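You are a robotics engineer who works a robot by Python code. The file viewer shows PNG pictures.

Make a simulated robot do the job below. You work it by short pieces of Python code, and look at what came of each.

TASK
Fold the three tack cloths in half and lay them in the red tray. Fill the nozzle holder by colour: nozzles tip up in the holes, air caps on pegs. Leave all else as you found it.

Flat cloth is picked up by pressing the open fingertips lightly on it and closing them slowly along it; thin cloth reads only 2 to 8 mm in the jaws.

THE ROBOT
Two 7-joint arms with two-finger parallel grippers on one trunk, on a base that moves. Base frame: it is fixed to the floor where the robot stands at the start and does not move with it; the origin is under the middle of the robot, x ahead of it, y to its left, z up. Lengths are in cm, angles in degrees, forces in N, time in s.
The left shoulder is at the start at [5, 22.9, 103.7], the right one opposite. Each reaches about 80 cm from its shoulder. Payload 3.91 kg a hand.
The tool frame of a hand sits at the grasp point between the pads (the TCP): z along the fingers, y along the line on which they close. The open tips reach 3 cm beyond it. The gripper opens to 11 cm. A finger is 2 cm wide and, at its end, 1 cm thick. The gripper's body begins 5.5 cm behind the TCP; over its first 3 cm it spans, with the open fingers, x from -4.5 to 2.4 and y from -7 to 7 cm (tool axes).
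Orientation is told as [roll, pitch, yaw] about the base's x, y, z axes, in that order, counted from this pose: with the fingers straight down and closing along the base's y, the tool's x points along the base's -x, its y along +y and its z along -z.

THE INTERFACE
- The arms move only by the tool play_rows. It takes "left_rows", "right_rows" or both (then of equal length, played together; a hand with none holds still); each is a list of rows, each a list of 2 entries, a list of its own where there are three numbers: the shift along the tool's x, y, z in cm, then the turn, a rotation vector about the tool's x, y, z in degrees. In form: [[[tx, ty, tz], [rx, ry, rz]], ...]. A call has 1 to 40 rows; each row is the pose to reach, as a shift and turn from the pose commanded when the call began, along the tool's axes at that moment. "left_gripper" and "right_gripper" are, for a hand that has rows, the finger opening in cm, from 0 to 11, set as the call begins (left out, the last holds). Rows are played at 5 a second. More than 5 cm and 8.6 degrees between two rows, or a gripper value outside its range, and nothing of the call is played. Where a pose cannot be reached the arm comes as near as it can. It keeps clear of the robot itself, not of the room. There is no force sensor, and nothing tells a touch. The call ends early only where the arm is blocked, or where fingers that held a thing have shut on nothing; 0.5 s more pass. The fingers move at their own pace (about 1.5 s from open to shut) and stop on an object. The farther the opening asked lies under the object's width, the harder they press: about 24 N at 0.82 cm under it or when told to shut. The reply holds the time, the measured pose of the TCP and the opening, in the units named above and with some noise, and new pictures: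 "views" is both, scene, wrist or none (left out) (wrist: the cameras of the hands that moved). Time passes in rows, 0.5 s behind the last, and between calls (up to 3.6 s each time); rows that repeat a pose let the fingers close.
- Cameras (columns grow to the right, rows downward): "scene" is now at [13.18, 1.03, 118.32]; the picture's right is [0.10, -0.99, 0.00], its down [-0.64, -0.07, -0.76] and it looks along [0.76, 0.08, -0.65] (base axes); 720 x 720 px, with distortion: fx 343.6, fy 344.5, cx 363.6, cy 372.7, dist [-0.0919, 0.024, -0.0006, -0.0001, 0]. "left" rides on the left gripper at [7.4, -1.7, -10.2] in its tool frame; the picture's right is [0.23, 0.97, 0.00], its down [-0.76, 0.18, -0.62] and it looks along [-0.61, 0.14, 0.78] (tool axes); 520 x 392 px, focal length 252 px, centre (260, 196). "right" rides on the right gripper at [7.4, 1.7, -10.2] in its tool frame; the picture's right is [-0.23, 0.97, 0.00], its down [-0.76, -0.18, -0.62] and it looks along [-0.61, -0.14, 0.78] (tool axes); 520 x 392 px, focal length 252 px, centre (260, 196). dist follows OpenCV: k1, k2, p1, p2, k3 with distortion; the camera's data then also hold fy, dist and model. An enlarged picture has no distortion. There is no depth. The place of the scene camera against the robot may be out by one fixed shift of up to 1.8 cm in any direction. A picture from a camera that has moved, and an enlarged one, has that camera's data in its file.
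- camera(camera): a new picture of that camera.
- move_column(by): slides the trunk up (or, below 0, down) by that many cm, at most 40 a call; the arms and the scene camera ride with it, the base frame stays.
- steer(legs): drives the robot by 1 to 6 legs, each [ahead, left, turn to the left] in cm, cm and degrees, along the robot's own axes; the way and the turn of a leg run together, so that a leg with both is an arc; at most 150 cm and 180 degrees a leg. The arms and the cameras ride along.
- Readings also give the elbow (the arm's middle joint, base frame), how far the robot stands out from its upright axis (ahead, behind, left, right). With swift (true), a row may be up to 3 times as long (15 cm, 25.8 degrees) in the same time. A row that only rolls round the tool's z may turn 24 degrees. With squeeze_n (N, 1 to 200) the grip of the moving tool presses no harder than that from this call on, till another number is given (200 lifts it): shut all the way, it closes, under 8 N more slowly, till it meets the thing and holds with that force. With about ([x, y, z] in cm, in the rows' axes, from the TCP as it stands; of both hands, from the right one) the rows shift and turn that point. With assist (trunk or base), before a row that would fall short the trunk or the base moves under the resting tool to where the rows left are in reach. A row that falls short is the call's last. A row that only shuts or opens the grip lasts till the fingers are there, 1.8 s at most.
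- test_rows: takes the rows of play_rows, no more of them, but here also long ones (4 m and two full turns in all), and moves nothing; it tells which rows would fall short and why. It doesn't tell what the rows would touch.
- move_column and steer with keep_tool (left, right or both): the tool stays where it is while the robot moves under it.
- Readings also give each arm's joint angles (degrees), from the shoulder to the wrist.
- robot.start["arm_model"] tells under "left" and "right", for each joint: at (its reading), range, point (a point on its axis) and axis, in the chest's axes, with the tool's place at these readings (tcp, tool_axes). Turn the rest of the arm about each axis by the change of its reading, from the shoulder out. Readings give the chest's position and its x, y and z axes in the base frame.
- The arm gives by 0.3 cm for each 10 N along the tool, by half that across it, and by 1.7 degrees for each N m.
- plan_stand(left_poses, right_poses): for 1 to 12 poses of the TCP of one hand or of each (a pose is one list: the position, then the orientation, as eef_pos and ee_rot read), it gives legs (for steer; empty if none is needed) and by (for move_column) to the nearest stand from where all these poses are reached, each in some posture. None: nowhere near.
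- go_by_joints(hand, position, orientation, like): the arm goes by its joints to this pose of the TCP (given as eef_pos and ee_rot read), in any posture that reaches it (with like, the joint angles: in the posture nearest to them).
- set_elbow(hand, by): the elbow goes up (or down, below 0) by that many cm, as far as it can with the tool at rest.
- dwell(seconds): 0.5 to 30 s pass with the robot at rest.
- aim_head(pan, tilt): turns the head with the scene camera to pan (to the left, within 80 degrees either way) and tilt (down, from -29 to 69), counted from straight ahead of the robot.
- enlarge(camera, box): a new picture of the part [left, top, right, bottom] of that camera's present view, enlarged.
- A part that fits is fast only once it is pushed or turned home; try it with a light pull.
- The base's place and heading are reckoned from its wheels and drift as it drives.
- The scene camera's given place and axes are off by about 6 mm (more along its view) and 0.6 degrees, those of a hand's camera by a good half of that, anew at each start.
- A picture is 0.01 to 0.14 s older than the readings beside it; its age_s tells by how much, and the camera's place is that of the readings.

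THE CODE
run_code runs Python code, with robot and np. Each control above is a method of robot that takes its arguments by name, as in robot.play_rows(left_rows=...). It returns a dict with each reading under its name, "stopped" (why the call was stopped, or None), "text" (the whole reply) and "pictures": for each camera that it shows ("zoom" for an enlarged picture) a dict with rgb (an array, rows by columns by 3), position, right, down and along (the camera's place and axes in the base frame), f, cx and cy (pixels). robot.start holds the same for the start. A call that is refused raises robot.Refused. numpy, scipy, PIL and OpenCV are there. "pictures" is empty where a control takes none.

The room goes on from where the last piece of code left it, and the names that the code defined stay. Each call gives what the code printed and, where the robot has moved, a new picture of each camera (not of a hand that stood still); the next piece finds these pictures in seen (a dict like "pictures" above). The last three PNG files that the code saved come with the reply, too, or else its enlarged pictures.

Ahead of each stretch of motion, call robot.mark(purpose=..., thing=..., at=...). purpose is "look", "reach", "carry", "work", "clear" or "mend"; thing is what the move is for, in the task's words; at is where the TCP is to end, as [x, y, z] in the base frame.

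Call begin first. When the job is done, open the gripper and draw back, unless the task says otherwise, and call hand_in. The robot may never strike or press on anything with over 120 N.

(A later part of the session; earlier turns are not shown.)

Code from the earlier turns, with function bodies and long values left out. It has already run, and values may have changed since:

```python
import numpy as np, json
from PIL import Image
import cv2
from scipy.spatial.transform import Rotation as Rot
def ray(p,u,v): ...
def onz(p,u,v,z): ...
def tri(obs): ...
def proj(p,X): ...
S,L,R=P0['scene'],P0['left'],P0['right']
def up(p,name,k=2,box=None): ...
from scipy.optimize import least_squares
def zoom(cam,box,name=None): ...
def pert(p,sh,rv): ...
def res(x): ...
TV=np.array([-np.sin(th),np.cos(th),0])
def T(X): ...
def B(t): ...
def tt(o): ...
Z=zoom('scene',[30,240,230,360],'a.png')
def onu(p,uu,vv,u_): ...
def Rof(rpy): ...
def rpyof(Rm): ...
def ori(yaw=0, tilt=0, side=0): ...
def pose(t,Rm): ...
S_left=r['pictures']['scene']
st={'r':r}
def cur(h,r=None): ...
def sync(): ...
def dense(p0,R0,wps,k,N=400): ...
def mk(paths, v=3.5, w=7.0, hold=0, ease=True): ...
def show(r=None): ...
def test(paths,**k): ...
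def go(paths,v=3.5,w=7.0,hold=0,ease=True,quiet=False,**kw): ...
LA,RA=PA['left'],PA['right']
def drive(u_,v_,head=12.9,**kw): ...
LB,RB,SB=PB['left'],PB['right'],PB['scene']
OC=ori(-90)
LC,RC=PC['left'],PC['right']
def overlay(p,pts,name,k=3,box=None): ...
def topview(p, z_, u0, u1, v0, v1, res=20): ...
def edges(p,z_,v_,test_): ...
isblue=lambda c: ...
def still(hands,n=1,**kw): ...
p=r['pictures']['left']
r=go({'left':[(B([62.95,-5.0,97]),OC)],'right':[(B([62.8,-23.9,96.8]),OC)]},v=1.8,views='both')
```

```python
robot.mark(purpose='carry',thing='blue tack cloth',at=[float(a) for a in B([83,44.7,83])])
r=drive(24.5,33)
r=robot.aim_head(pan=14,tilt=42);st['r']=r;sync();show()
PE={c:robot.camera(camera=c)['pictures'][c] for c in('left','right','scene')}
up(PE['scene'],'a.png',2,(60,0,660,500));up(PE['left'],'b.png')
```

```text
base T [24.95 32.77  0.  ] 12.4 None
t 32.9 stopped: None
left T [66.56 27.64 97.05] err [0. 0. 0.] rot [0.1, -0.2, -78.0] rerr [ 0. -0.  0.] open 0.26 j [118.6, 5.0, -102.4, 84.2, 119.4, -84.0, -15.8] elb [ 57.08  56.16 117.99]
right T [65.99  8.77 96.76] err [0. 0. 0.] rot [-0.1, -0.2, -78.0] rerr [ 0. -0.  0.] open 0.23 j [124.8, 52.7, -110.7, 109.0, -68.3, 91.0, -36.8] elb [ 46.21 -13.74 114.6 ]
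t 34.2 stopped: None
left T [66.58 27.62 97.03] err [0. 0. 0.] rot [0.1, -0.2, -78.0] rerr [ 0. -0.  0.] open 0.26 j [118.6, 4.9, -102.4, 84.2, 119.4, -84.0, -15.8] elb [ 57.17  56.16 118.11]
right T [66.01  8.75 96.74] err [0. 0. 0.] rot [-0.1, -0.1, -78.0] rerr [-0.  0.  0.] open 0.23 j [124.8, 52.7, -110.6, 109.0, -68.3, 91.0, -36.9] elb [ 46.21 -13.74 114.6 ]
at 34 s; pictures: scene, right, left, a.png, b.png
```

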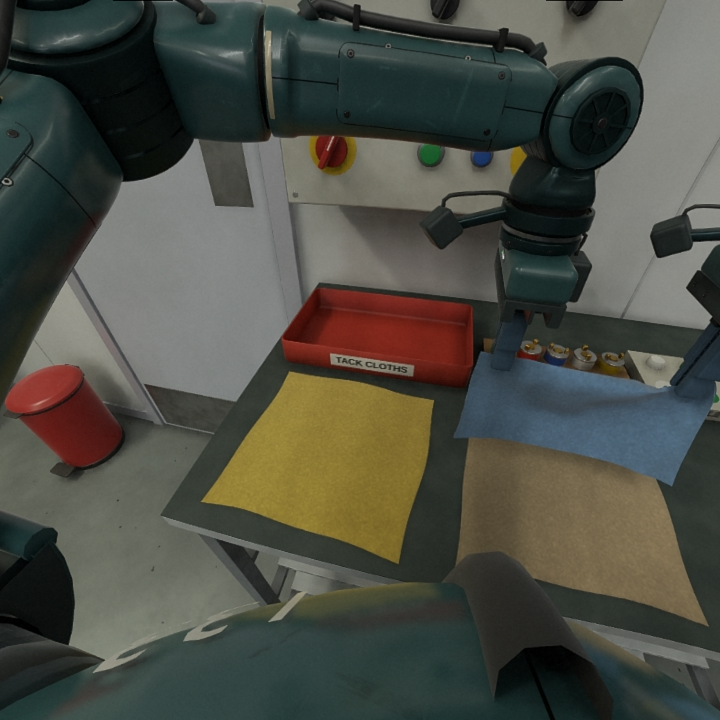

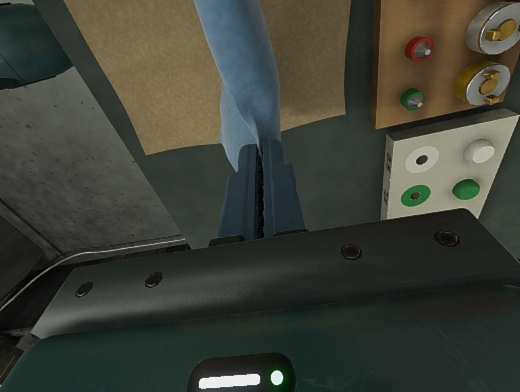

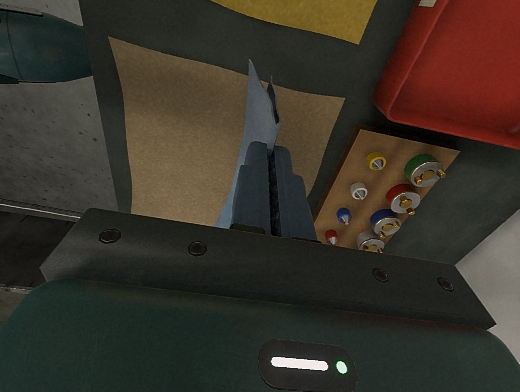

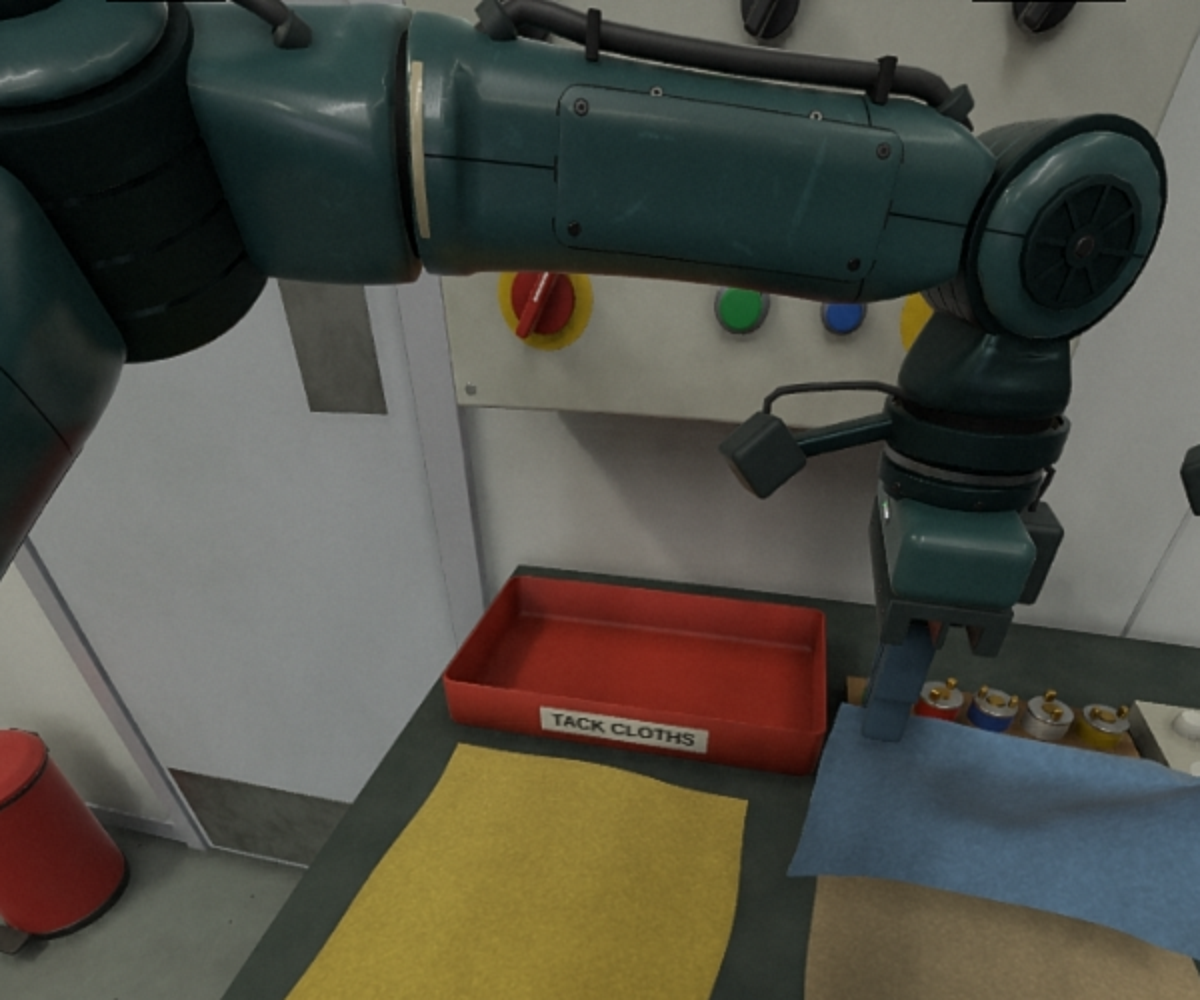

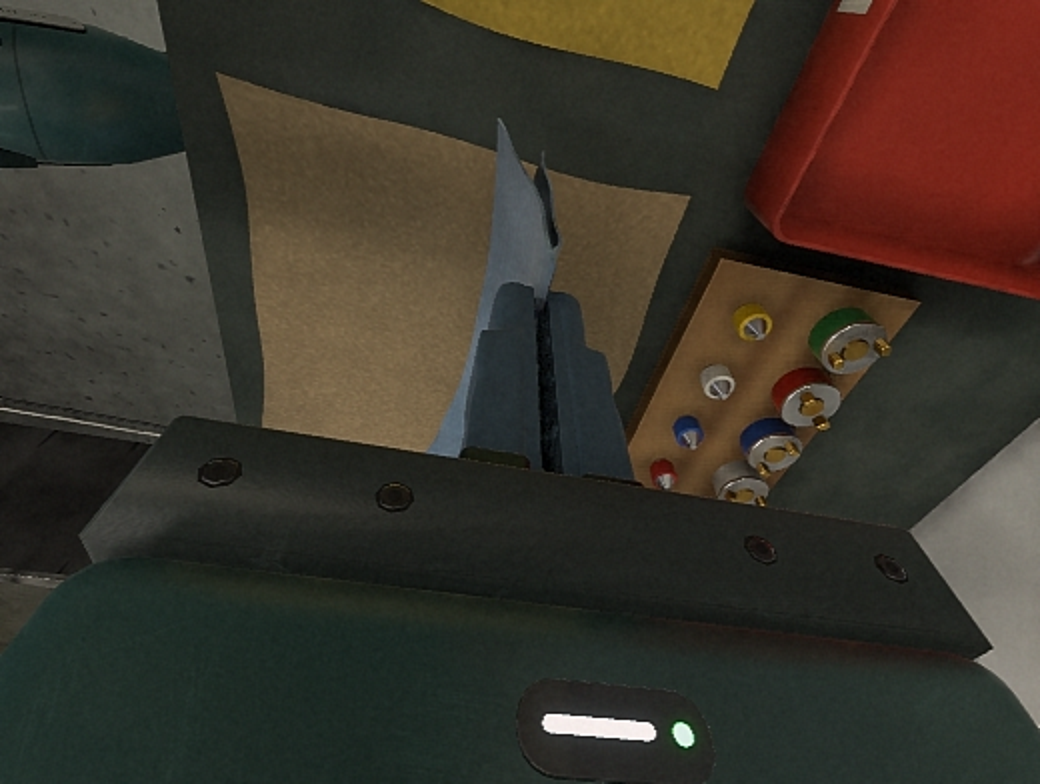

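```python
LE,RE,SE=PE['left'],PE['right'],PE['scene']
ZE=zoom('scene',[270,230,490,450],'a.png')
PICS={'S':(S,'s',0),'L':(L,'l',0),'R':(R,'r',0),'SL':(S_left,'s',0),'LA':(LA,'l',0),'SB':(SB,'s',1),'LB':(LB,'l',1),'RB':(RB,'r',1),'LC':(LC,'l',1),'RC':(RC,'r',1),'SE':(SE,'s',2),'LE':(LE,'l',2),'RE':(RE,'r',2)}
HEAD={0:0,1:13.55,2:12.4}
OBS={'bnr':dict(S=(483,390.5),R=(205.3,174),LA=(340.5,190),RB=(163.3,135.7),RC=(133.3,177.3),SB=(556,452)),
'bnl':dict(S=(336,408),R=(350,107.3),L=(100,158),LB=(145,35.5),LC=(83.7,33.5),SB=(362,475),SL=(532,441)),
'bfl':dict(S=(327.5,324.5),LB=(379.5,95.3),LC=(425.7,116),SB=(347.5,334),SL=(549,352)),
'bfr':dict(S=(438.5,315),RB=(376,86.7),RC=(425,112.5),SB=(491,323.5)),
'tfr':dict(S=(303,326),LB=(407.7,42.7),LC=(475.7,42),SB=(316,336),RE=(345,114),SL=(522,344)),
'tnr':dict(S=(298,412.3),R=(394,88),RE=(145,154.5),SE=(707,626),SL=(491,424)),
'tnl':dict(S=(141,424),L=(283.3,160),SB=(106,487),LE=(108,35.7),SL=(353,375)),
'tfl':dict(S=(186,335),SB=(168,345),LE=(345.3,98.3),SL=(410,313)),
'yfr':dict(S=(160,339),SB=(137,351),LE=(359.3,44.3),SE=(434,400),SL=(388,309)),
'ynr':dict(S=(101.3,432),L=(319.3,155),SB=(54,497),SE=(399,563),SL=(321,366)),
'ynl':dict(L=(466,161.5),SE=(201,501),SL=(231,329)),
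'Pgreen':dict(S=(106,160),SB=(39,103),SE=(430.5,155),SL=(405,146)),
'Pblue':dict(S=(143,158),SB=(92,101),SE=(481,158),SL=(436,148)),
'Plscrew':dict(S=(19.5,204.5),SE=(295.3,195)),
'Prscrew':dict(S=(228.5,192.5),SB=(214,149),SL=(498,191)),
'Pestop':dict(S=(177,158),SB=(139,102),SL=(467,153)),
'Hwhite':dict(LB=(443.5,136),RE=(422.5,159.5)),
'Hgreen':dict(LB=(412.7,177),LC=(463.5,221.7),RE=(415.5,195.5),SB=(388.5,291.5),SL=(593,332)),
'Hyellow':dict(LB=(368.7,236.3),RB=(484.3,7),SB=(451,288),S=(407.5,291.5),SL=(658,349.5)),
'Hred':dict(RB=(465.7,77),SB=(481,287),S=(431,289.7),SL=(691,357.5))}
# fingertip corners seen in LC and RC, in tool axes
def campose_tool(p,pos,Rm):
    return dict(position=Rm.T@(p['position']-pos),right=Rm.T@p['right'],down=Rm.T@p['down'],along=Rm.T@p['along'],f=p['f'],cx=p['cx'],cy=p['cy'])
CT={h:campose_tool(PE[h],*cur(h)) for h in('left','right')};print(CT)
FING={'l':[((1,-2.02,3),(235,137.4)),((1,2.02,3),(304.4,151.6)),((-1,2.02,3),(294.4,177.4))],'r':[((1,-2,3),(224.8,150)),((-1,-2,3),(234,176.4)),((1,2,3),(296,135.6))]}
def mount(p,m):
    A=np.column_stack([p['right'],p['down'],p['along']]);A2=A@Rot.from_rotvec(np.radians(m[3:6])).as_matrix()
    q=dict(p);q['position']=p['position']+A@m[:3];q['right'],q['down'],q['along']=A2.T;return q
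def Rz(a): return Rot.from_euler('z',a,degrees=True).as_matrix()
def xf(p,d,rv,c):
    Rm=Rot.from_rotvec(np.radians(rv)).as_matrix();q=dict(p);q['position']=Rm@(p['position']-c)+c+d
    for k in('right','down','along'): q[k]=Rm@p[k]
    return q
def runBA(PICS,OBS,ref,level=lambda n:n[0] in 'bty'):
    stands=sorted({v[2] for v in PICS.values()}-{ref});hp=[k for k,v in PICS.items() if v[1]!='s'];nm=list(OBS)
    i0=22;i1=i0+3*len(stands);i2=i1+6*len(hp)
    def cams(x):
        M={'s':x[0:6],'l':x[6:12],'r':x[12:18]};C={}
        for k,(p,c,sd) in PICS.items():
            q=mount(p,M[c])
            if c=='s': q['position']=q['position']+Rz(HEAD[sd])@x[18:21]
            else:
                j=i1+6*hp.index(k);q=xf(q,x[j:j+3],x[j+3:j+6],q['position'])
            if sd!=ref:
                j=i0+3*stands.index(sd);q=xf(q,np.r_[x[j:j+2],0],[0,0,x[j+2]],np.array([20,10,0]))
            C[k]=q
        return C
    def res(x):
        C=cams(x);r=[x[0:3]/.5,x[3:6]/.5,x[6:9]/.3,x[9:12]/.3,x[12:15]/.3,x[15:18]/.3,x[18:21]/1.,[(x[21]-78.4)/.15],x[i0:i1]/1.,x[i1:i2]/.17]
        for c,h,m in(('l','left',x[6:12]),('r','right',x[12:18])):
            for X,uv in FING[c]: r.append((proj(mount(CT[h],m),X)-uv)/.8)
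        for i,n in enumerate(nm):
            X=x[i2+3*i:i2+3*i+3]
            if level(n): r.append([(X[2]-x[21])/.05])
            for k,uv in OBS[n].items(): r.append((proj(C[k],X)-uv)/.7)
        return np.concatenate(r)
    x0=np.r_[np.zeros(21),78.4,np.zeros(i2-22),np.concatenate([tri([(PICS[k][0],*uv) for k,uv in OBS[n].items()])[0] for n in nm])]
    o=least_squares(res,x0,loss='soft_l1',max_nfev=25);x=o.x
    print('cost',o.cost,len(o.fun));print('s',x[:6],x[18:21],'l',x[6:12],'r',x[12:18],'z',x[21],'odo',x[i0:i1])
    X={n:x[i2+3*i:i2+3*i+3] for i,n in enumerate(nm)}
    for n in nm: print(n,T(X[n]))
    return x,cams(x),X
xb,CB,XB=runBA(PICS,OBS,2)
def fix(p,c,head=None):
    q=mount(p,{'s':xb[0:6],'l':xb[6:12],'r':xb[12:18]}[c[0]])
    if c[0]=='s': q['position']=q['position']+Rz(13 if head is None else head)@xb[18:21]
    return q
```

```text
{'left': {'position': array([  7.46,  -1.78, -10.23]), 'right': array([0.23, 0.97, 0.  ]), 'down': array([-0.76,  0.18, -0.62]), 'along': array([-0.61,  0.14,  0.78]), 'f': 251.6, 'cx': 260.0, 'cy': 196.0}, 'right': {'position': array([  7.37,   1.73, -10.22]), 'right': array([-0.23,  0.97,  0.  ]), 'down': array([-0.76, -0.18, -0.62]), 'along': array([-0.61, -0.14,  0.78]), 'f': 251.6, 'cx': 260.0, 'cy': 196.0}}
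cost 50.032228652873776 279
s [-0.36  0.23 -0.18 -0.08  0.25  0.57] [-0.67  0.07 -0.31] l [-0.21 -0.07  0.03 -0.1  -0.57  0.04] r [-0.26 -0.06  0.08 -0.07  0.5   0.45] z 78.4032783700175 odo [-0.4  -0.03 -0.05 -0.31  0.22 -0.34]
bnr [ 50.29 -26.68  78.44]
bnl [49.88 -1.87 78.4 ]
bfl [74.87 -1.8  78.39]
bfr [ 75.29 -26.64  78.4 ]
tfr [74.93  3.34 78.41]
tnr [49.87  4.23 78.4 ]
tnl [50.53 28.94 78.4 ]
tfl [75.37 28.19 78.39]
yfr [74.59 33.31 78.4 ]
ynr [49.66 34.96 78.41]
ynl [51.07 59.75 78.4 ]
Pgreen [ 92.48  38.87 109.18]
Pblue [ 92.75  31.83 109.12]
Plscrew [ 94.65  61.09 101.92]
Prscrew [ 94.87  17.42 101.67]
Pestop [ 89.58  24.16 109.12]
Hwhite [83.33 -3.88 80.33]
Hgreen [83.19 -9.59 80.46]
Hyellow [ 83.28 -21.3   80.37]
Hred [ 83.12 -26.95  80.55]
at 34 s; pictures: a.png
```

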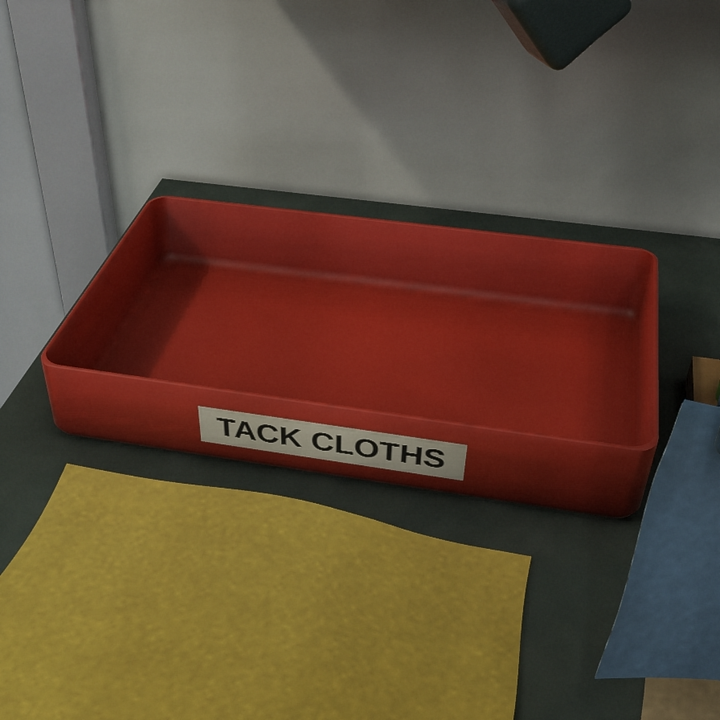

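```python
ZEf=fix(ZE,'s',12.4);LEf=fix(LE,'l');REf=fix(RE,'r')
print('bottom front',[T(onz(ZEf,*a,78.3)) for a in[(70,433),(300,477),(615,517)]])
for h in(82.8,83.3,83.8):
    print(h,'front',[T(onz(ZEf,*a,h)) for a in[(70,368),(620,449)]],'back',[T(onz(ZEf,*a,h)) for a in[(175,197),(635,247)]],'left',T(onz(ZEf,92,281,h)),'right',T(onz(ZEf,659,350,h)))
    print('   LE front',[T(onz(LEf,*a,h)) for a in[(440,12),(392,100)]],'right',[T(onz(LEf,*a,h)) for a in[(402,122),(518,149)]])
print('floor back',[T(onz(ZEf,*a,78.7)) for a in[(175,262),(625,317)]])
print('label',tt([(ZEf,466,445),(fix(Z,'s',0),415,427),(LEf,433,6)]))
print('panel bottom',onu(CB['SE'],289,202,94.8),onu(CB['SB'],228,155,94.8))
print('main sw',onu(CB['SE'],324,167,91))
# hanging cloth corners
print('hang',tt([(CB['SE'],453.5,437.5),(LEf,249.5,59)]),T(cur('left')[0]), onu(CB['SE'],672,485,66.3))
```

```text
bottom front [array([78.57, 58.94, 78.3 ]), array([77.88, 45.66, 78.3 ]), array([78.49, 29.35, 78.3 ])]
82.8 front [array([78.71, 58.29, 82.8 ]), array([78.46, 29.92, 82.8 ])] back [array([97.64, 58.67, 82.8 ]), array([97.76, 29.38, 82.8 ])] left [86.93 60.25 82.8 ] right [87.18 28.04 82.8 ]
   LE front [array([78.46, 36.85, 82.8 ]), array([78.36, 29.94, 82.8 ])] right [array([80.48, 28.18, 82.8 ]), array([94.24, 28.04, 82.8 ])]
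83.3 front [array([78.1 , 57.96, 83.3 ]), array([77.86, 30.  , 83.3 ])] back [array([96.75, 58.33, 83.3 ]), array([96.88, 29.47, 83.3 ])] left [86.2 59.9 83.3] right [86.45 28.14 83.3 ]
   LE front [array([78.18, 36.82, 83.3 ]), array([78.08, 30.05, 83.3 ])] right [array([80.15, 28.32, 83.3 ]), array([93.63, 28.18, 83.3 ])]
83.8 front [array([77.49, 57.63, 83.8 ]), array([77.25, 30.08, 83.8 ])] back [array([95.87, 58.  , 83.8 ]), array([96.  , 29.56, 83.8 ])] left [85.47 59.54 83.8 ] right [85.72 28.25 83.8 ]
   LE front [array([77.9 , 36.78, 83.8 ]), array([77.8 , 30.16, 83.8 ])] right [array([79.83, 28.47, 83.8 ]), array([93.03, 28.33, 83.8 ])]
floor back [array([96.33, 58.6 , 78.7 ]), array([96.3 , 29.19, 78.7 ])]
label (array([78.23, 37.16, 81.89]), [0.08, 0.09, 0.05])
panel bottom [ 94.8   62.53 100.6 ] [ 94.8   15.48 100.71]
main sw [ 91.    54.37 107.04]
hang (array([64.52, 30.57, 82.7 ]), [0.03, 0.03]) [66.58 27.62 97.03] [66.3   0.78 78.07]
at 34 s; pictures: none, as the robot has not moved
```

```python
def tip(u_,v_,z_,tilt,yaw=-90):
    Rm=ori(yaw,tilt);return (B([u_,v_,z_])-3*Rm[:,2],Rm)
def both(lst,vc=44.0,half=9.8,dzr=-.25):
    # entries (u,z,tilt[,vc])
    return {'left':[tip(e[0],(e[3] if len(e)>3 else vc)+half,e[1],e[2]) for e in lst],'right':[tip(e[0],(e[3] if len(e)>3 else vc)-half,e[1]+dzr,e[2]) for e in lst]}
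carry=[(70,96.5,20,34),(79,97,42,43.5),(88,95,53),(93.5,91.3,55)]
lay=[(92,89.3,52),(88,84.8,37),(83.2,79.9,20)]
t=test(both(carry+lay),v=4,w=8)
```

```text
18 rows: every row is in reach
at 34 s; pictures: scene
```

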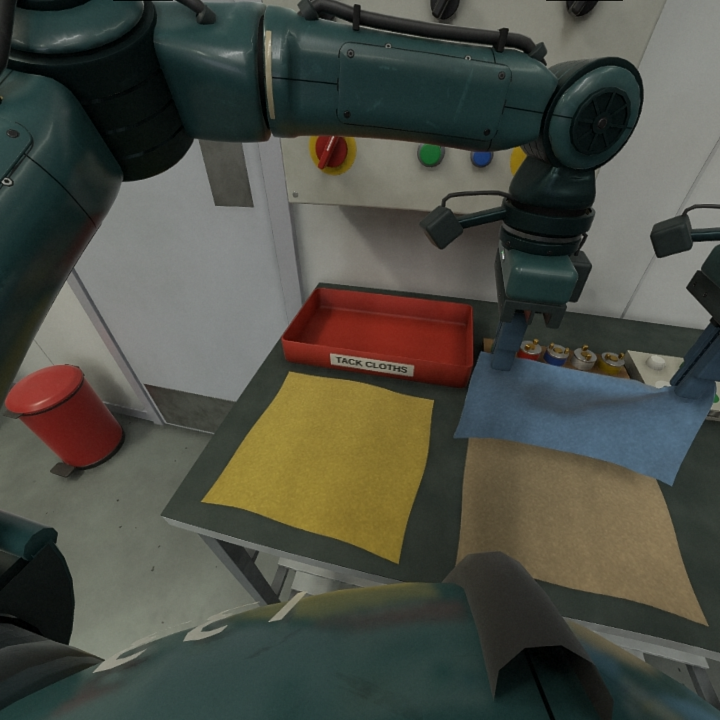

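```python
robot.mark(purpose='carry',thing='blue tack cloth',at=[float(a) for a in B([82.2,44,82.7])])
carry=[(70,96.5,20,33),(79,97,42,43),(88,95,53),(93,91.8,55)]
r=go(both(carry),v=3,w=6,views='both')
zs=zoom('scene',[250,130,530,410],'c.png');up(r['pictures']['left'],'a.png')
```

```text
t 38.6 stopped: None
left T [90.48 53.75 93.53] err [-0.06 -0.05  0.01] rot [54.9, 0.1, -77.1] rerr [0.1 0.1 0. ] open 0.26 j [111.1, 39.1, -118.8, 91.8, 50.8, -46.4, -13.4] elb [ 53.63  73.7  111.7 ]
right T [90.63 34.22 93.35] err [0.08 0.02 0.08] rot [54.8, -0.1, -77.2] rerr [-0.1  0.2 -0.1] open 0.23 j [109.9, 1.5, -119.7, 71.4, -120.1, 54.3, -1.0] elb [ 58.84  10.53 113.2 ]
at 39 s; pictures: scene, right, left, c.png, a.png
```

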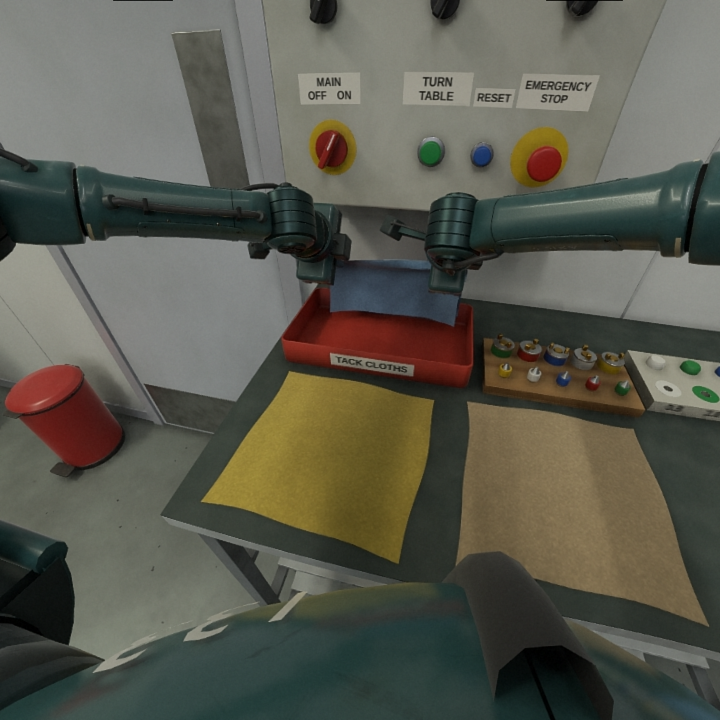

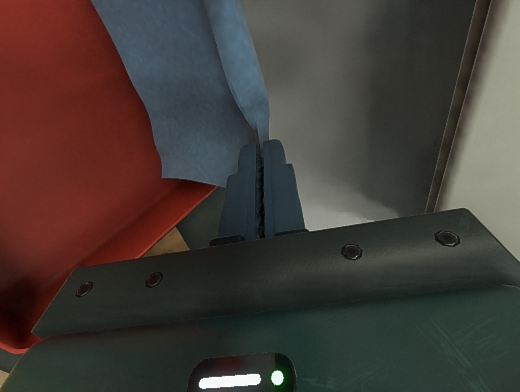

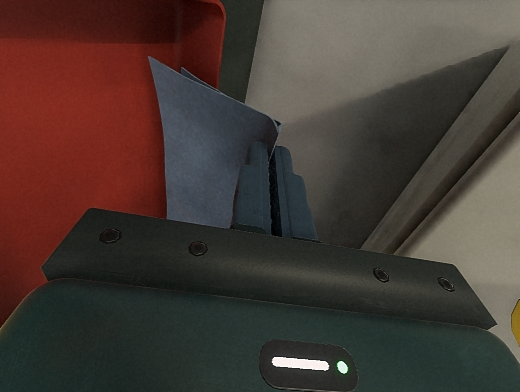

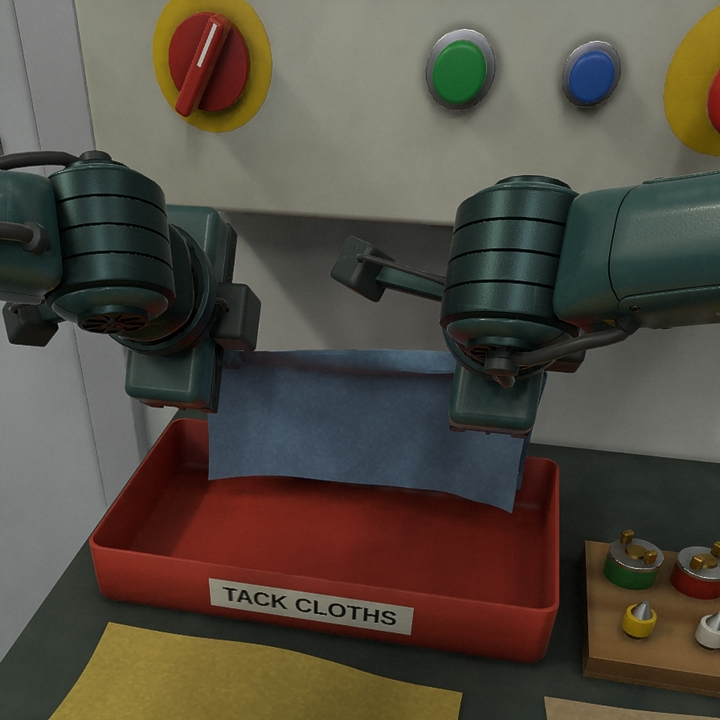

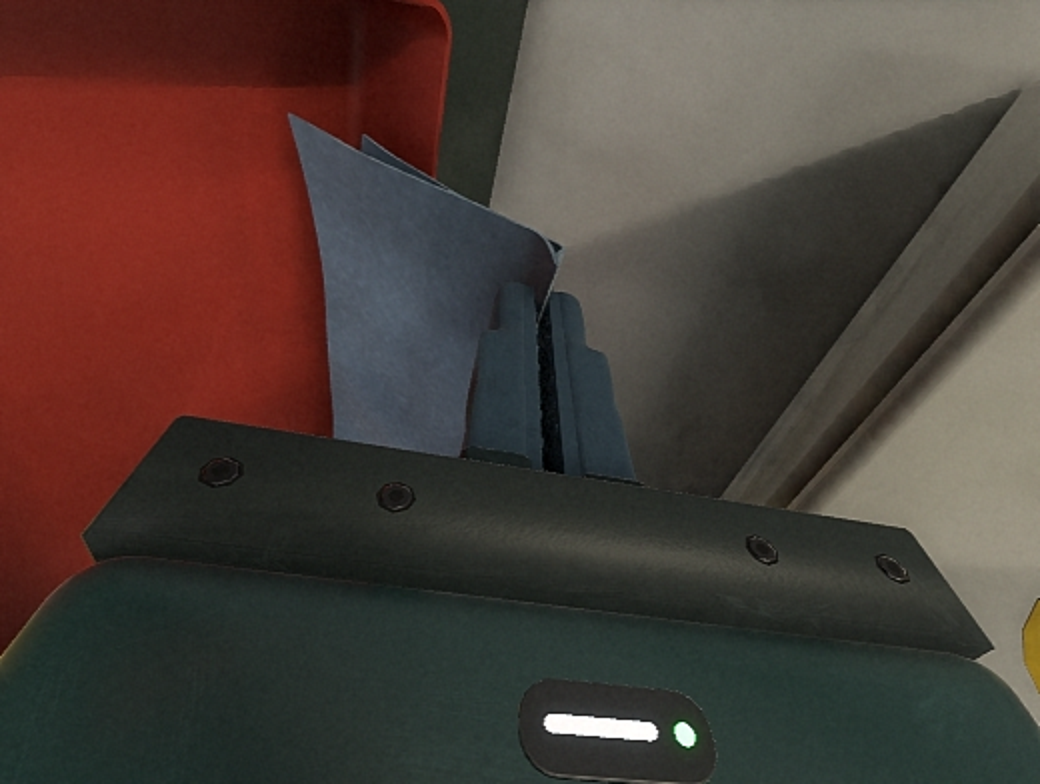

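```python
Lf=fix(r['pictures']['left'],'l');Rf=fix(r['pictures']['right'],'r');Zf=fix(zs,'s',12.4)
print('near layer L',tt([(Lf,144,56.7),(Zf,209,480)]),'near layer R',tt([(Rf,162,177.5),(Zf,513,513)]))
def onv(p,uu,vv,v_):
    o_,d=ray(p,uu,vv);return T(o_+d*(v_-o_@TV)/(d@TV))
print('far layer L',[onv(Lf,181.5,67,v_) for v_ in(55.5,56,56.5)],'near',[onv(Lf,144,56.7,v_) for v_ in(55.5,56,56.5,57)])
print('tray back floor',T(onz(Lf,174,50,78.8)),'rim',T(onz(Lf,222,50,83.3)))
```

```text
near layer L (array([93.36, 55.92, 79.78]), [0.07, 0.07]) near layer R (array([91.89, 31.25, 80.99]), [0.15, 0.15])
far layer L [array([95.7 , 55.5 , 81.15]), array([94.42, 56.  , 82.61]), array([93.13, 56.5 , 84.08])] near [array([94.29, 55.5 , 78.53]), array([93.13, 56.  , 80.23]), array([91.97, 56.5 , 81.92]), array([90.8 , 57.  , 83.61])]
tray back floor [96.94 56.05 78.8 ] rim [97.69 57.29 83.3 ]
at 39 s; pictures: none, as the robot has not moved
```

```python
lay=[(94.4,91.0,55),(92.2,89.2,51),(88.2,85,37),(83.2,80.1,20)]
r=go(both(lay,dzr=-.45),v=1.5,w=4.5,views='both')
zs=zoom('scene',[250,200,530,480],'c.png');up(r['pictures']['left'],'a.png');up(r['pictures']['right'],'b.png')
```

```text
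t 42.2 stopped: None
left T [82.17 53.73 82.87] err [-0.   -0.07 -0.05] rot [20.0, 0.1, -77.2] rerr [ 0.1 -0.  -0.1] open 0.26 j [106.5, 37.8, -119.6, 89.5, 86.9, -58.5, -36.3] elb [ 54.59  73.06 109.93]
right T [82.23 34.2  82.51] err [ 0.06 -0.    0.04] rot [20.0, 0.1, -77.0] rerr [0.1 0.  0.1] open 0.23 j [100.1, 3.2, -112.5, 69.2, -91.4, 64.8, -22.2] elb [ 60.     9.74 108.3 ]
at 42 s; pictures: scene, right, left, c.png, a.png, b.png
```

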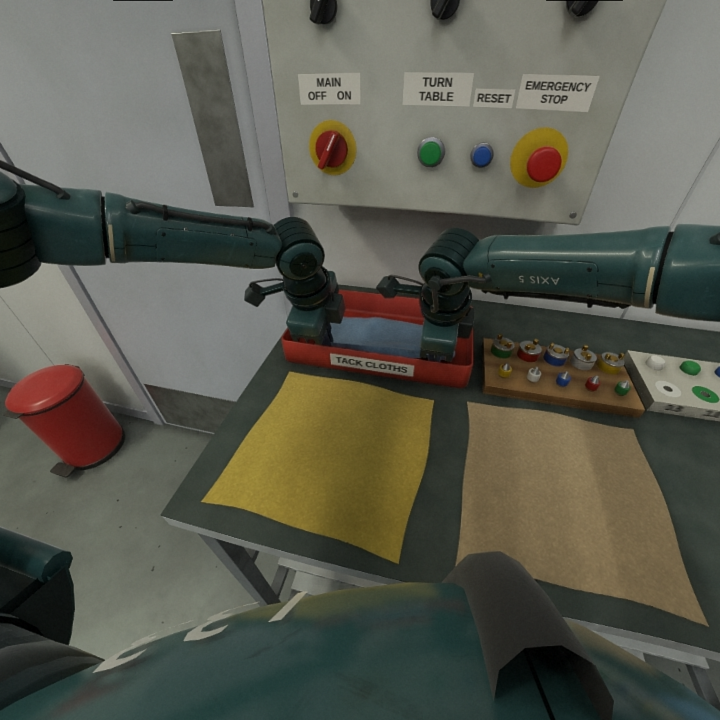

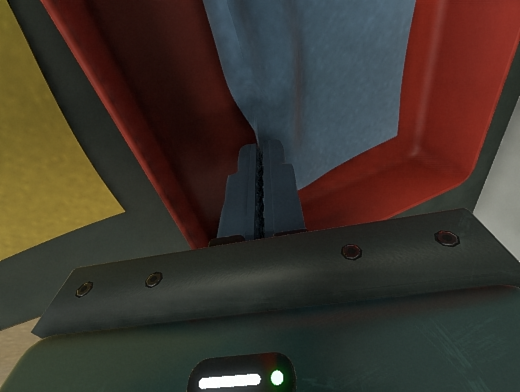

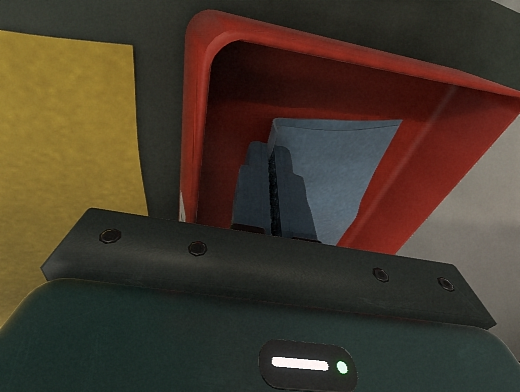

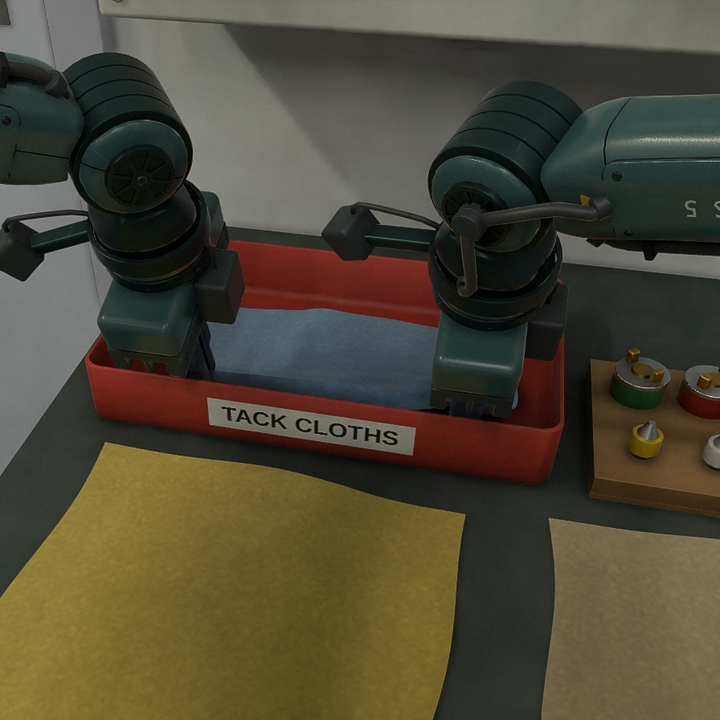

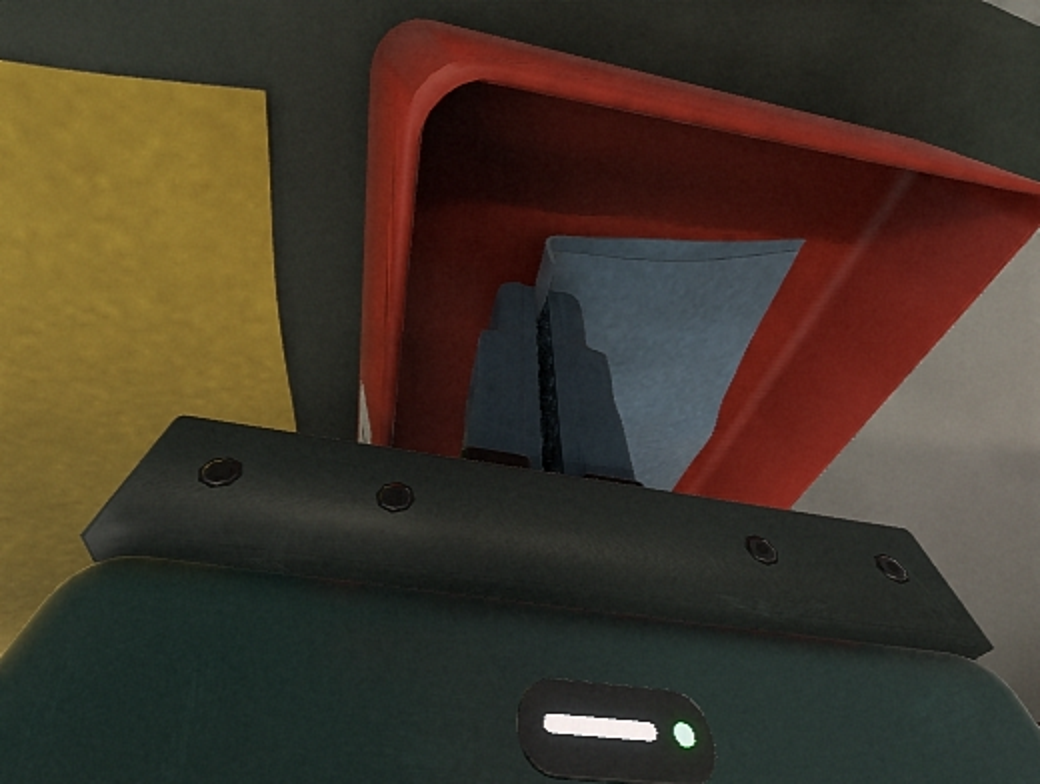

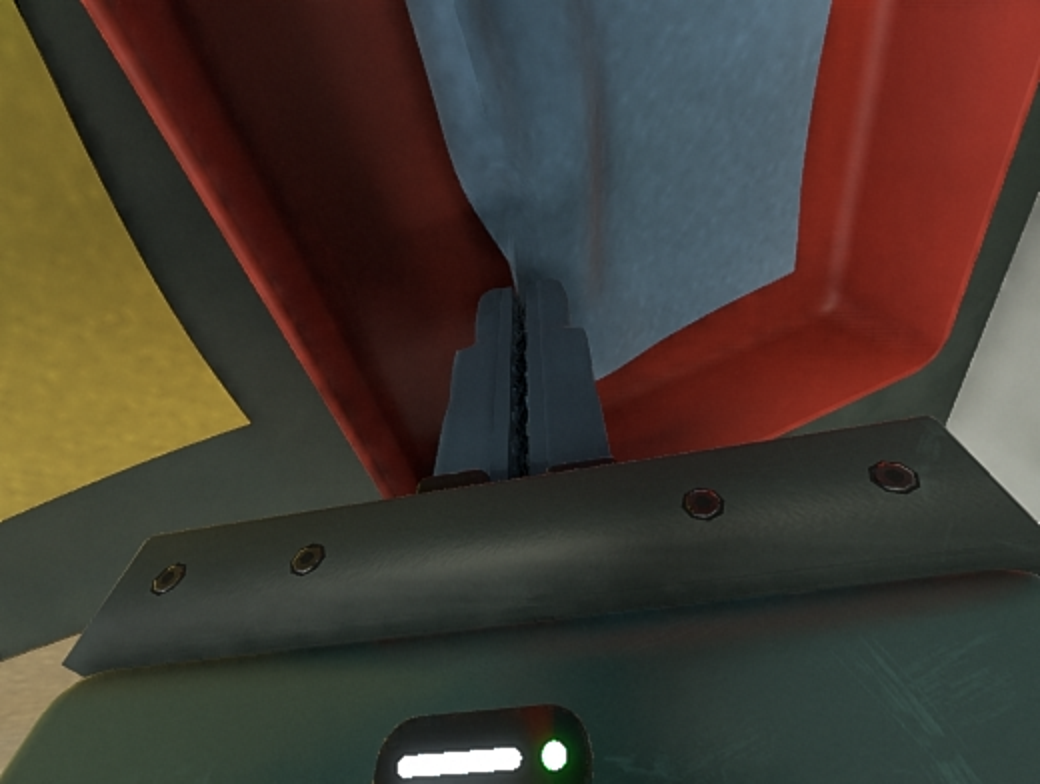

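```python
robot.mark(purpose='clear',thing='blue tack cloth',at=[float(a) for a in B([78,44,93])])
r=still(['left','right'],1,left_gripper=1.7,right_gripper=1.7,squeeze_n=200)
r=go(both([(82.0,83.4,20),(79,90,12)],dzr=-.3),v=2,views='both')
zs=zoom('scene',[250,200,530,480],'c.png');up(r['pictures']['left'],'a.png');up(r['pictures']['right'],'b.png')
```

```text
t 43.6 stopped: None
left T [82.13 53.77 82.96] err [-0.05 -0.03  0.04] rot [20.0, 0.1, -77.2] rerr [ 0.1 -0.  -0.1] open 1.75 j [106.6, 37.9, -119.5, 89.6, 86.9, -58.6, -36.4] elb [ 54.52  73.18 109.91]
right T [82.23 34.24 82.5 ] err [0.05 0.04 0.03] rot [20.1, 0.1, -77.0] rerr [ 0.1 -0.1  0.1] open 1.72 j [100.1, 3.1, -112.5, 69.2, -91.4, 64.8, -22.2] elb [ 60.     9.74 108.3 ]
t 45.6 stopped: None
left T [78.36 53.77 92.95] err [-0.01 -0.03  0.02] rot [12.2, 0.0, -77.2] rerr [-0.  -0.2 -0.1] open 1.75 j [117.0, 40.1, -114.4, 91.4, 101.3, -75.4, -42.2] elb [ 52.36  74.1  114.11]
right T [78.4  34.17 92.69] err [ 0.02 -0.03  0.06] rot [12.2, 0.0, -76.9] rerr [ 0.  -0.2  0.2] open 1.72 j [109.0, 5.7, -104.2, 71.8, -79.1, 79.2, -26.4] elb [ 58.79   8.5  113.19]
at 46 s; pictures: scene, right, left, c.png, a.png, b.png
```

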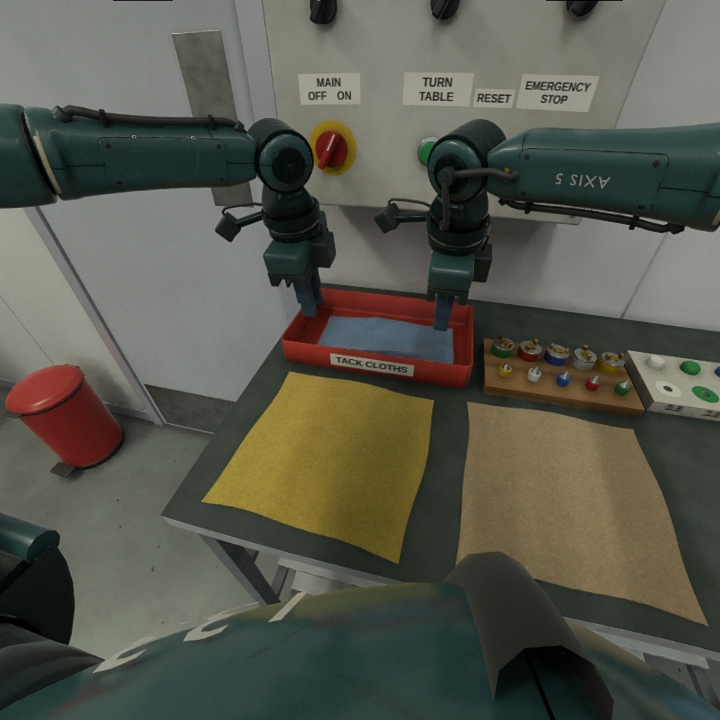

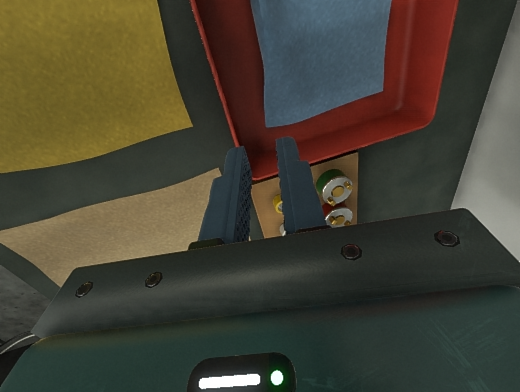

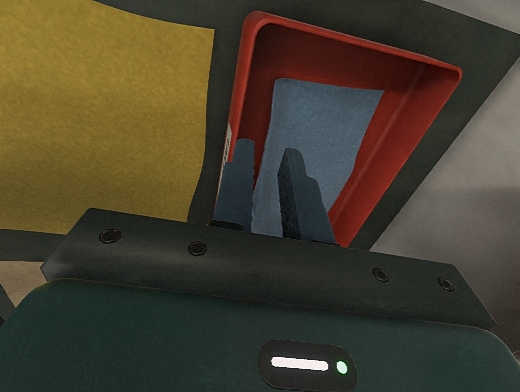

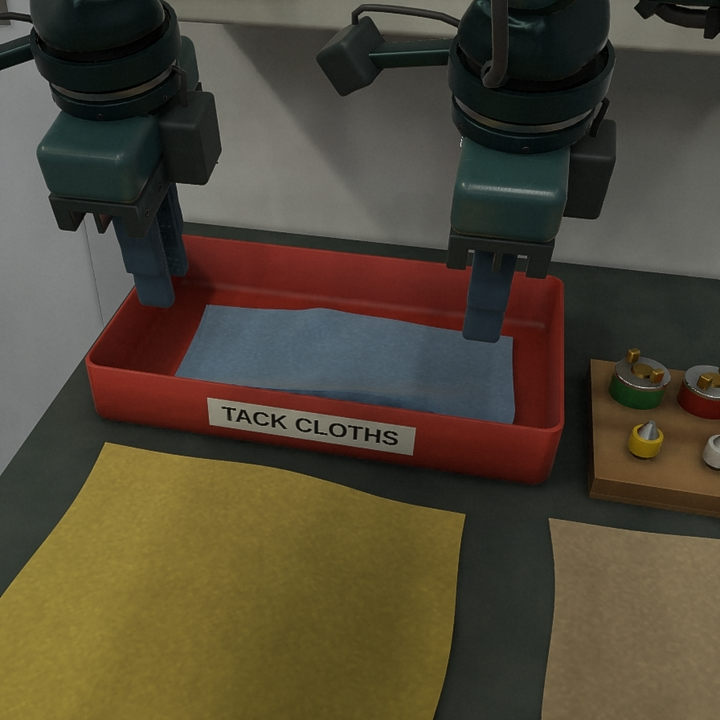

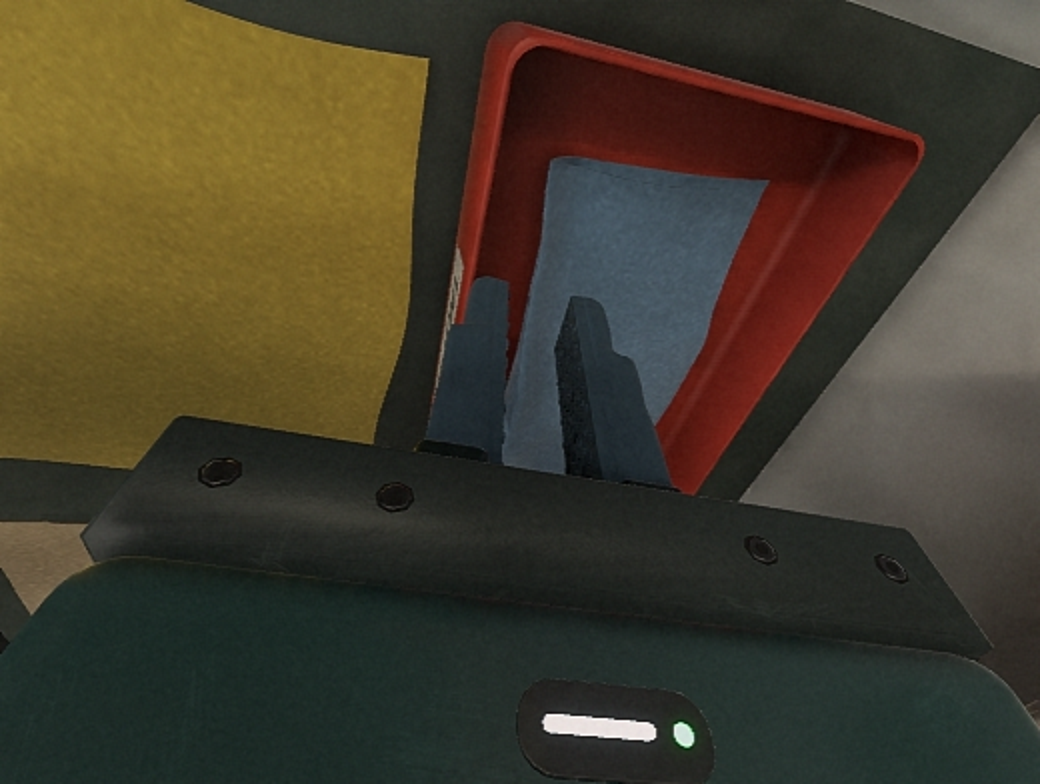

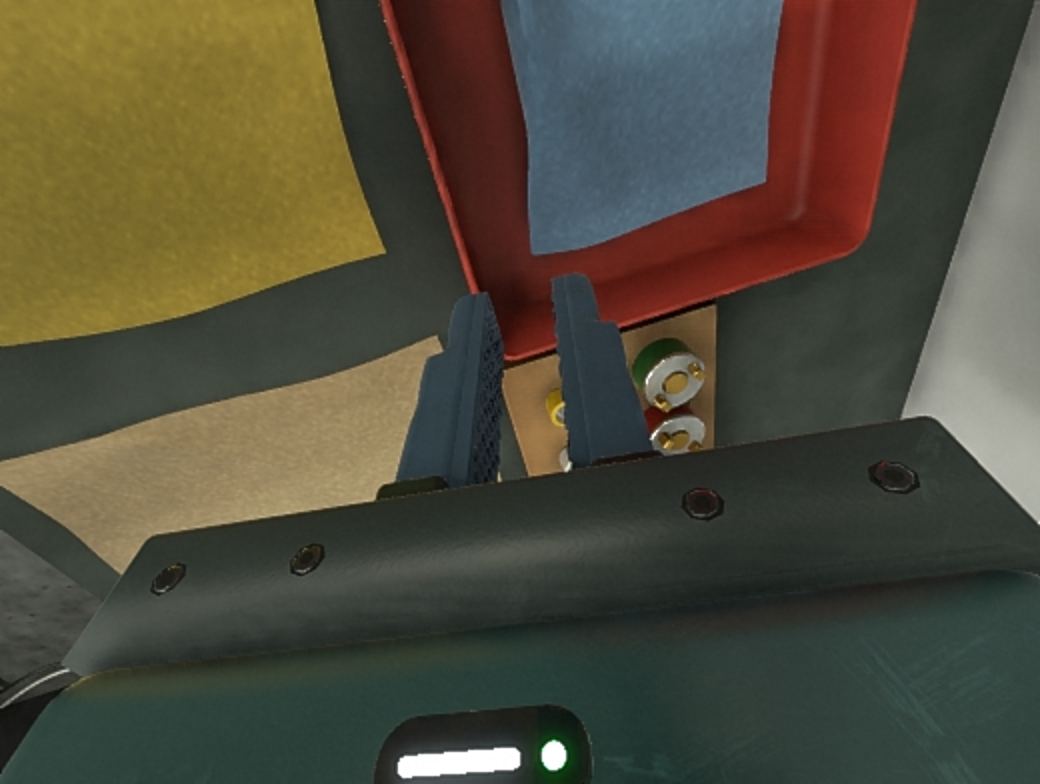

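```python
Sf=fix(r['pictures']['scene'],'s',12.4);Lf=fix(r['pictures']['left'],'l');Rf=fix(r['pictures']['right'],'r')
print('yfl',T(onz(Lf,214.5,29.3,78.4)),T(onz(Sf,289,372,78.4)),'yfr',T(onz(Rf,193,126.3,78.4)))
print('blue in tray',[T(onz(Lf,*a,79)) for a in[(275,79),(385,90.5)]],[T(onz(Rf,*a,79)) for a in[(266,127.5),(383,91)]])
def cloth_line(p,z_,test_,vc,span=16):
    im,us,vs=topview(p,z_,46.5,78,vc-span,vc+span);m=test_(im.astype(float)).astype('u1')
    n,lab,stt,_=cv2.connectedComponentsWithStats(m);m=lab==1+np.argmax(stt[1:,4]);return m,us,vs,im
isyel=lambda c:(c[...,0]-c[...,2]>.5*c[...,0])&(c[...,1]>.7*c[...,0])&(c[...,0]>50)
m,us,vs,im=cloth_line(Sf,78.4,isyel,46.5);Image.fromarray(im).save('a.png')
for u_ in(62,63.5): row=m[np.argmin(abs(us-u_))];print(u_,vs[row].min(),vs[row].max())
for v_ in(37,42,47,52,56): col=m[:,np.argmin(abs(vs-v_))];print(v_,us[col].min(),us[col].max(),(us[col].min()+us[col].max())/2)
```

```text
yfl [76.16 58.27 78.4 ] [75.86 58.06 78.4 ] yfr [74.48 33.33 78.4 ]
blue in tray [array([81.87, 55.62, 79.  ]), array([93.67, 56.48, 79.  ])] [array([81.31, 31.23, 79.  ]), array([93.98, 31.19, 79.  ])]
62 33.575 58.625
63.5 33.425 58.475
37 49.925 74.625 62.275
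42 50.675 75.425 63.05
47 50.925 75.875 63.4
52 51.425 75.725 63.574999999999996
56 51.475 75.675 63.575
at 46 s; pictures: a.png
```

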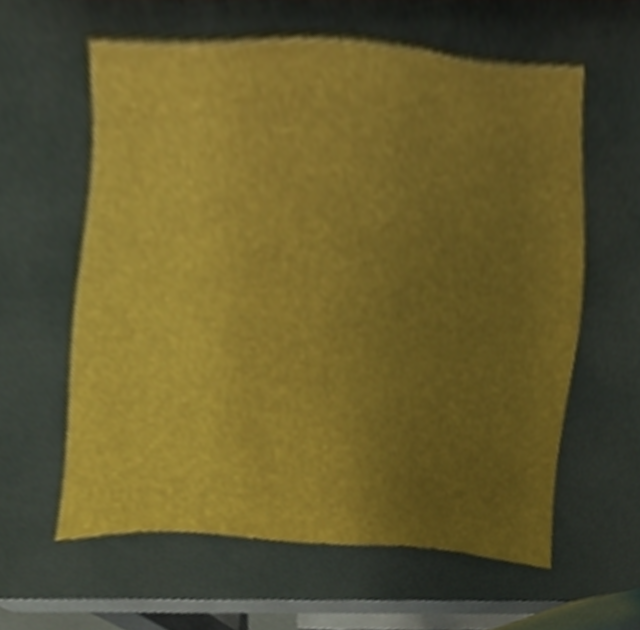

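```python
OY=ori(-93.3)
robot.mark(purpose='reach',thing='yellow tack cloth',at=[float(a) for a in B([63,46,81.4])])
r=go({'left':[(B([69,55.2,91]),ori(-92,4)),(B([63.55,55.8,85.5]),OY)],'right':[(B([68.5,35.6,91]),ori(-92,4)),(B([62.25,36.3,85.3]),OY)]},v=3,left_gripper=5.0,right_gripper=5.0,views='both')
def hand_mid(r,test_,vL,vR):
    out=[]
    for h,v_ in(('left',vL),('right',vR)):
        p=fix(r['pictures'][h],h);im,us,vs=topview(p,78.4,46.5,78,v_-6,v_+6);m=test_(im.astype(float));out.append(im)
        for vv in(v_-1.5,v_,v_+1.5):
            col=m[:,np.argmin(abs(vs-vv))];print(h,round(vv,1),us[col].min().round(2),us[col].max().round(2),((us[col].min()+us[col].max())/2).round(2))
    Image.fromarray(np.hstack(out)).save('a.png')
hand_mid(r,isyel,55.8,36.3)
```

```text
t 47.7 stopped: None
left T [63.53 55.85 85.52] err [-0.02  0.05  0.02] rot [0.0, -0.2, -80.6] rerr [-0.2   0.01 -0.2 ] open 5.05 j [117.4, 55.6, -120.6, 120.2, 99.7, -76.0, -33.8] elb [ 47.07  80.1  111.4 ]
right T [62.29 36.36 85.29] err [ 0.04  0.06 -0.01] rot [-0.1, -0.2, -80.5] rerr [-0.19  0.11 -0.1 ] open 5.02 j [106.9, 7.4, -106.0, 99.8, -75.2, 74.4, 0.8] elb [ 59.06   7.52 112.  ]
left 54.3 51.72 75.88 63.8
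left 55.8 51.62 75.92 63.78
left 57.3 51.48 75.97 63.72
right 34.8 51.78 74.32 63.05
right 36.3 49.78 74.38 62.08
right 37.8 50.12 74.53 62.32
at 48 s; pictures: scene, right, left, a.png
```

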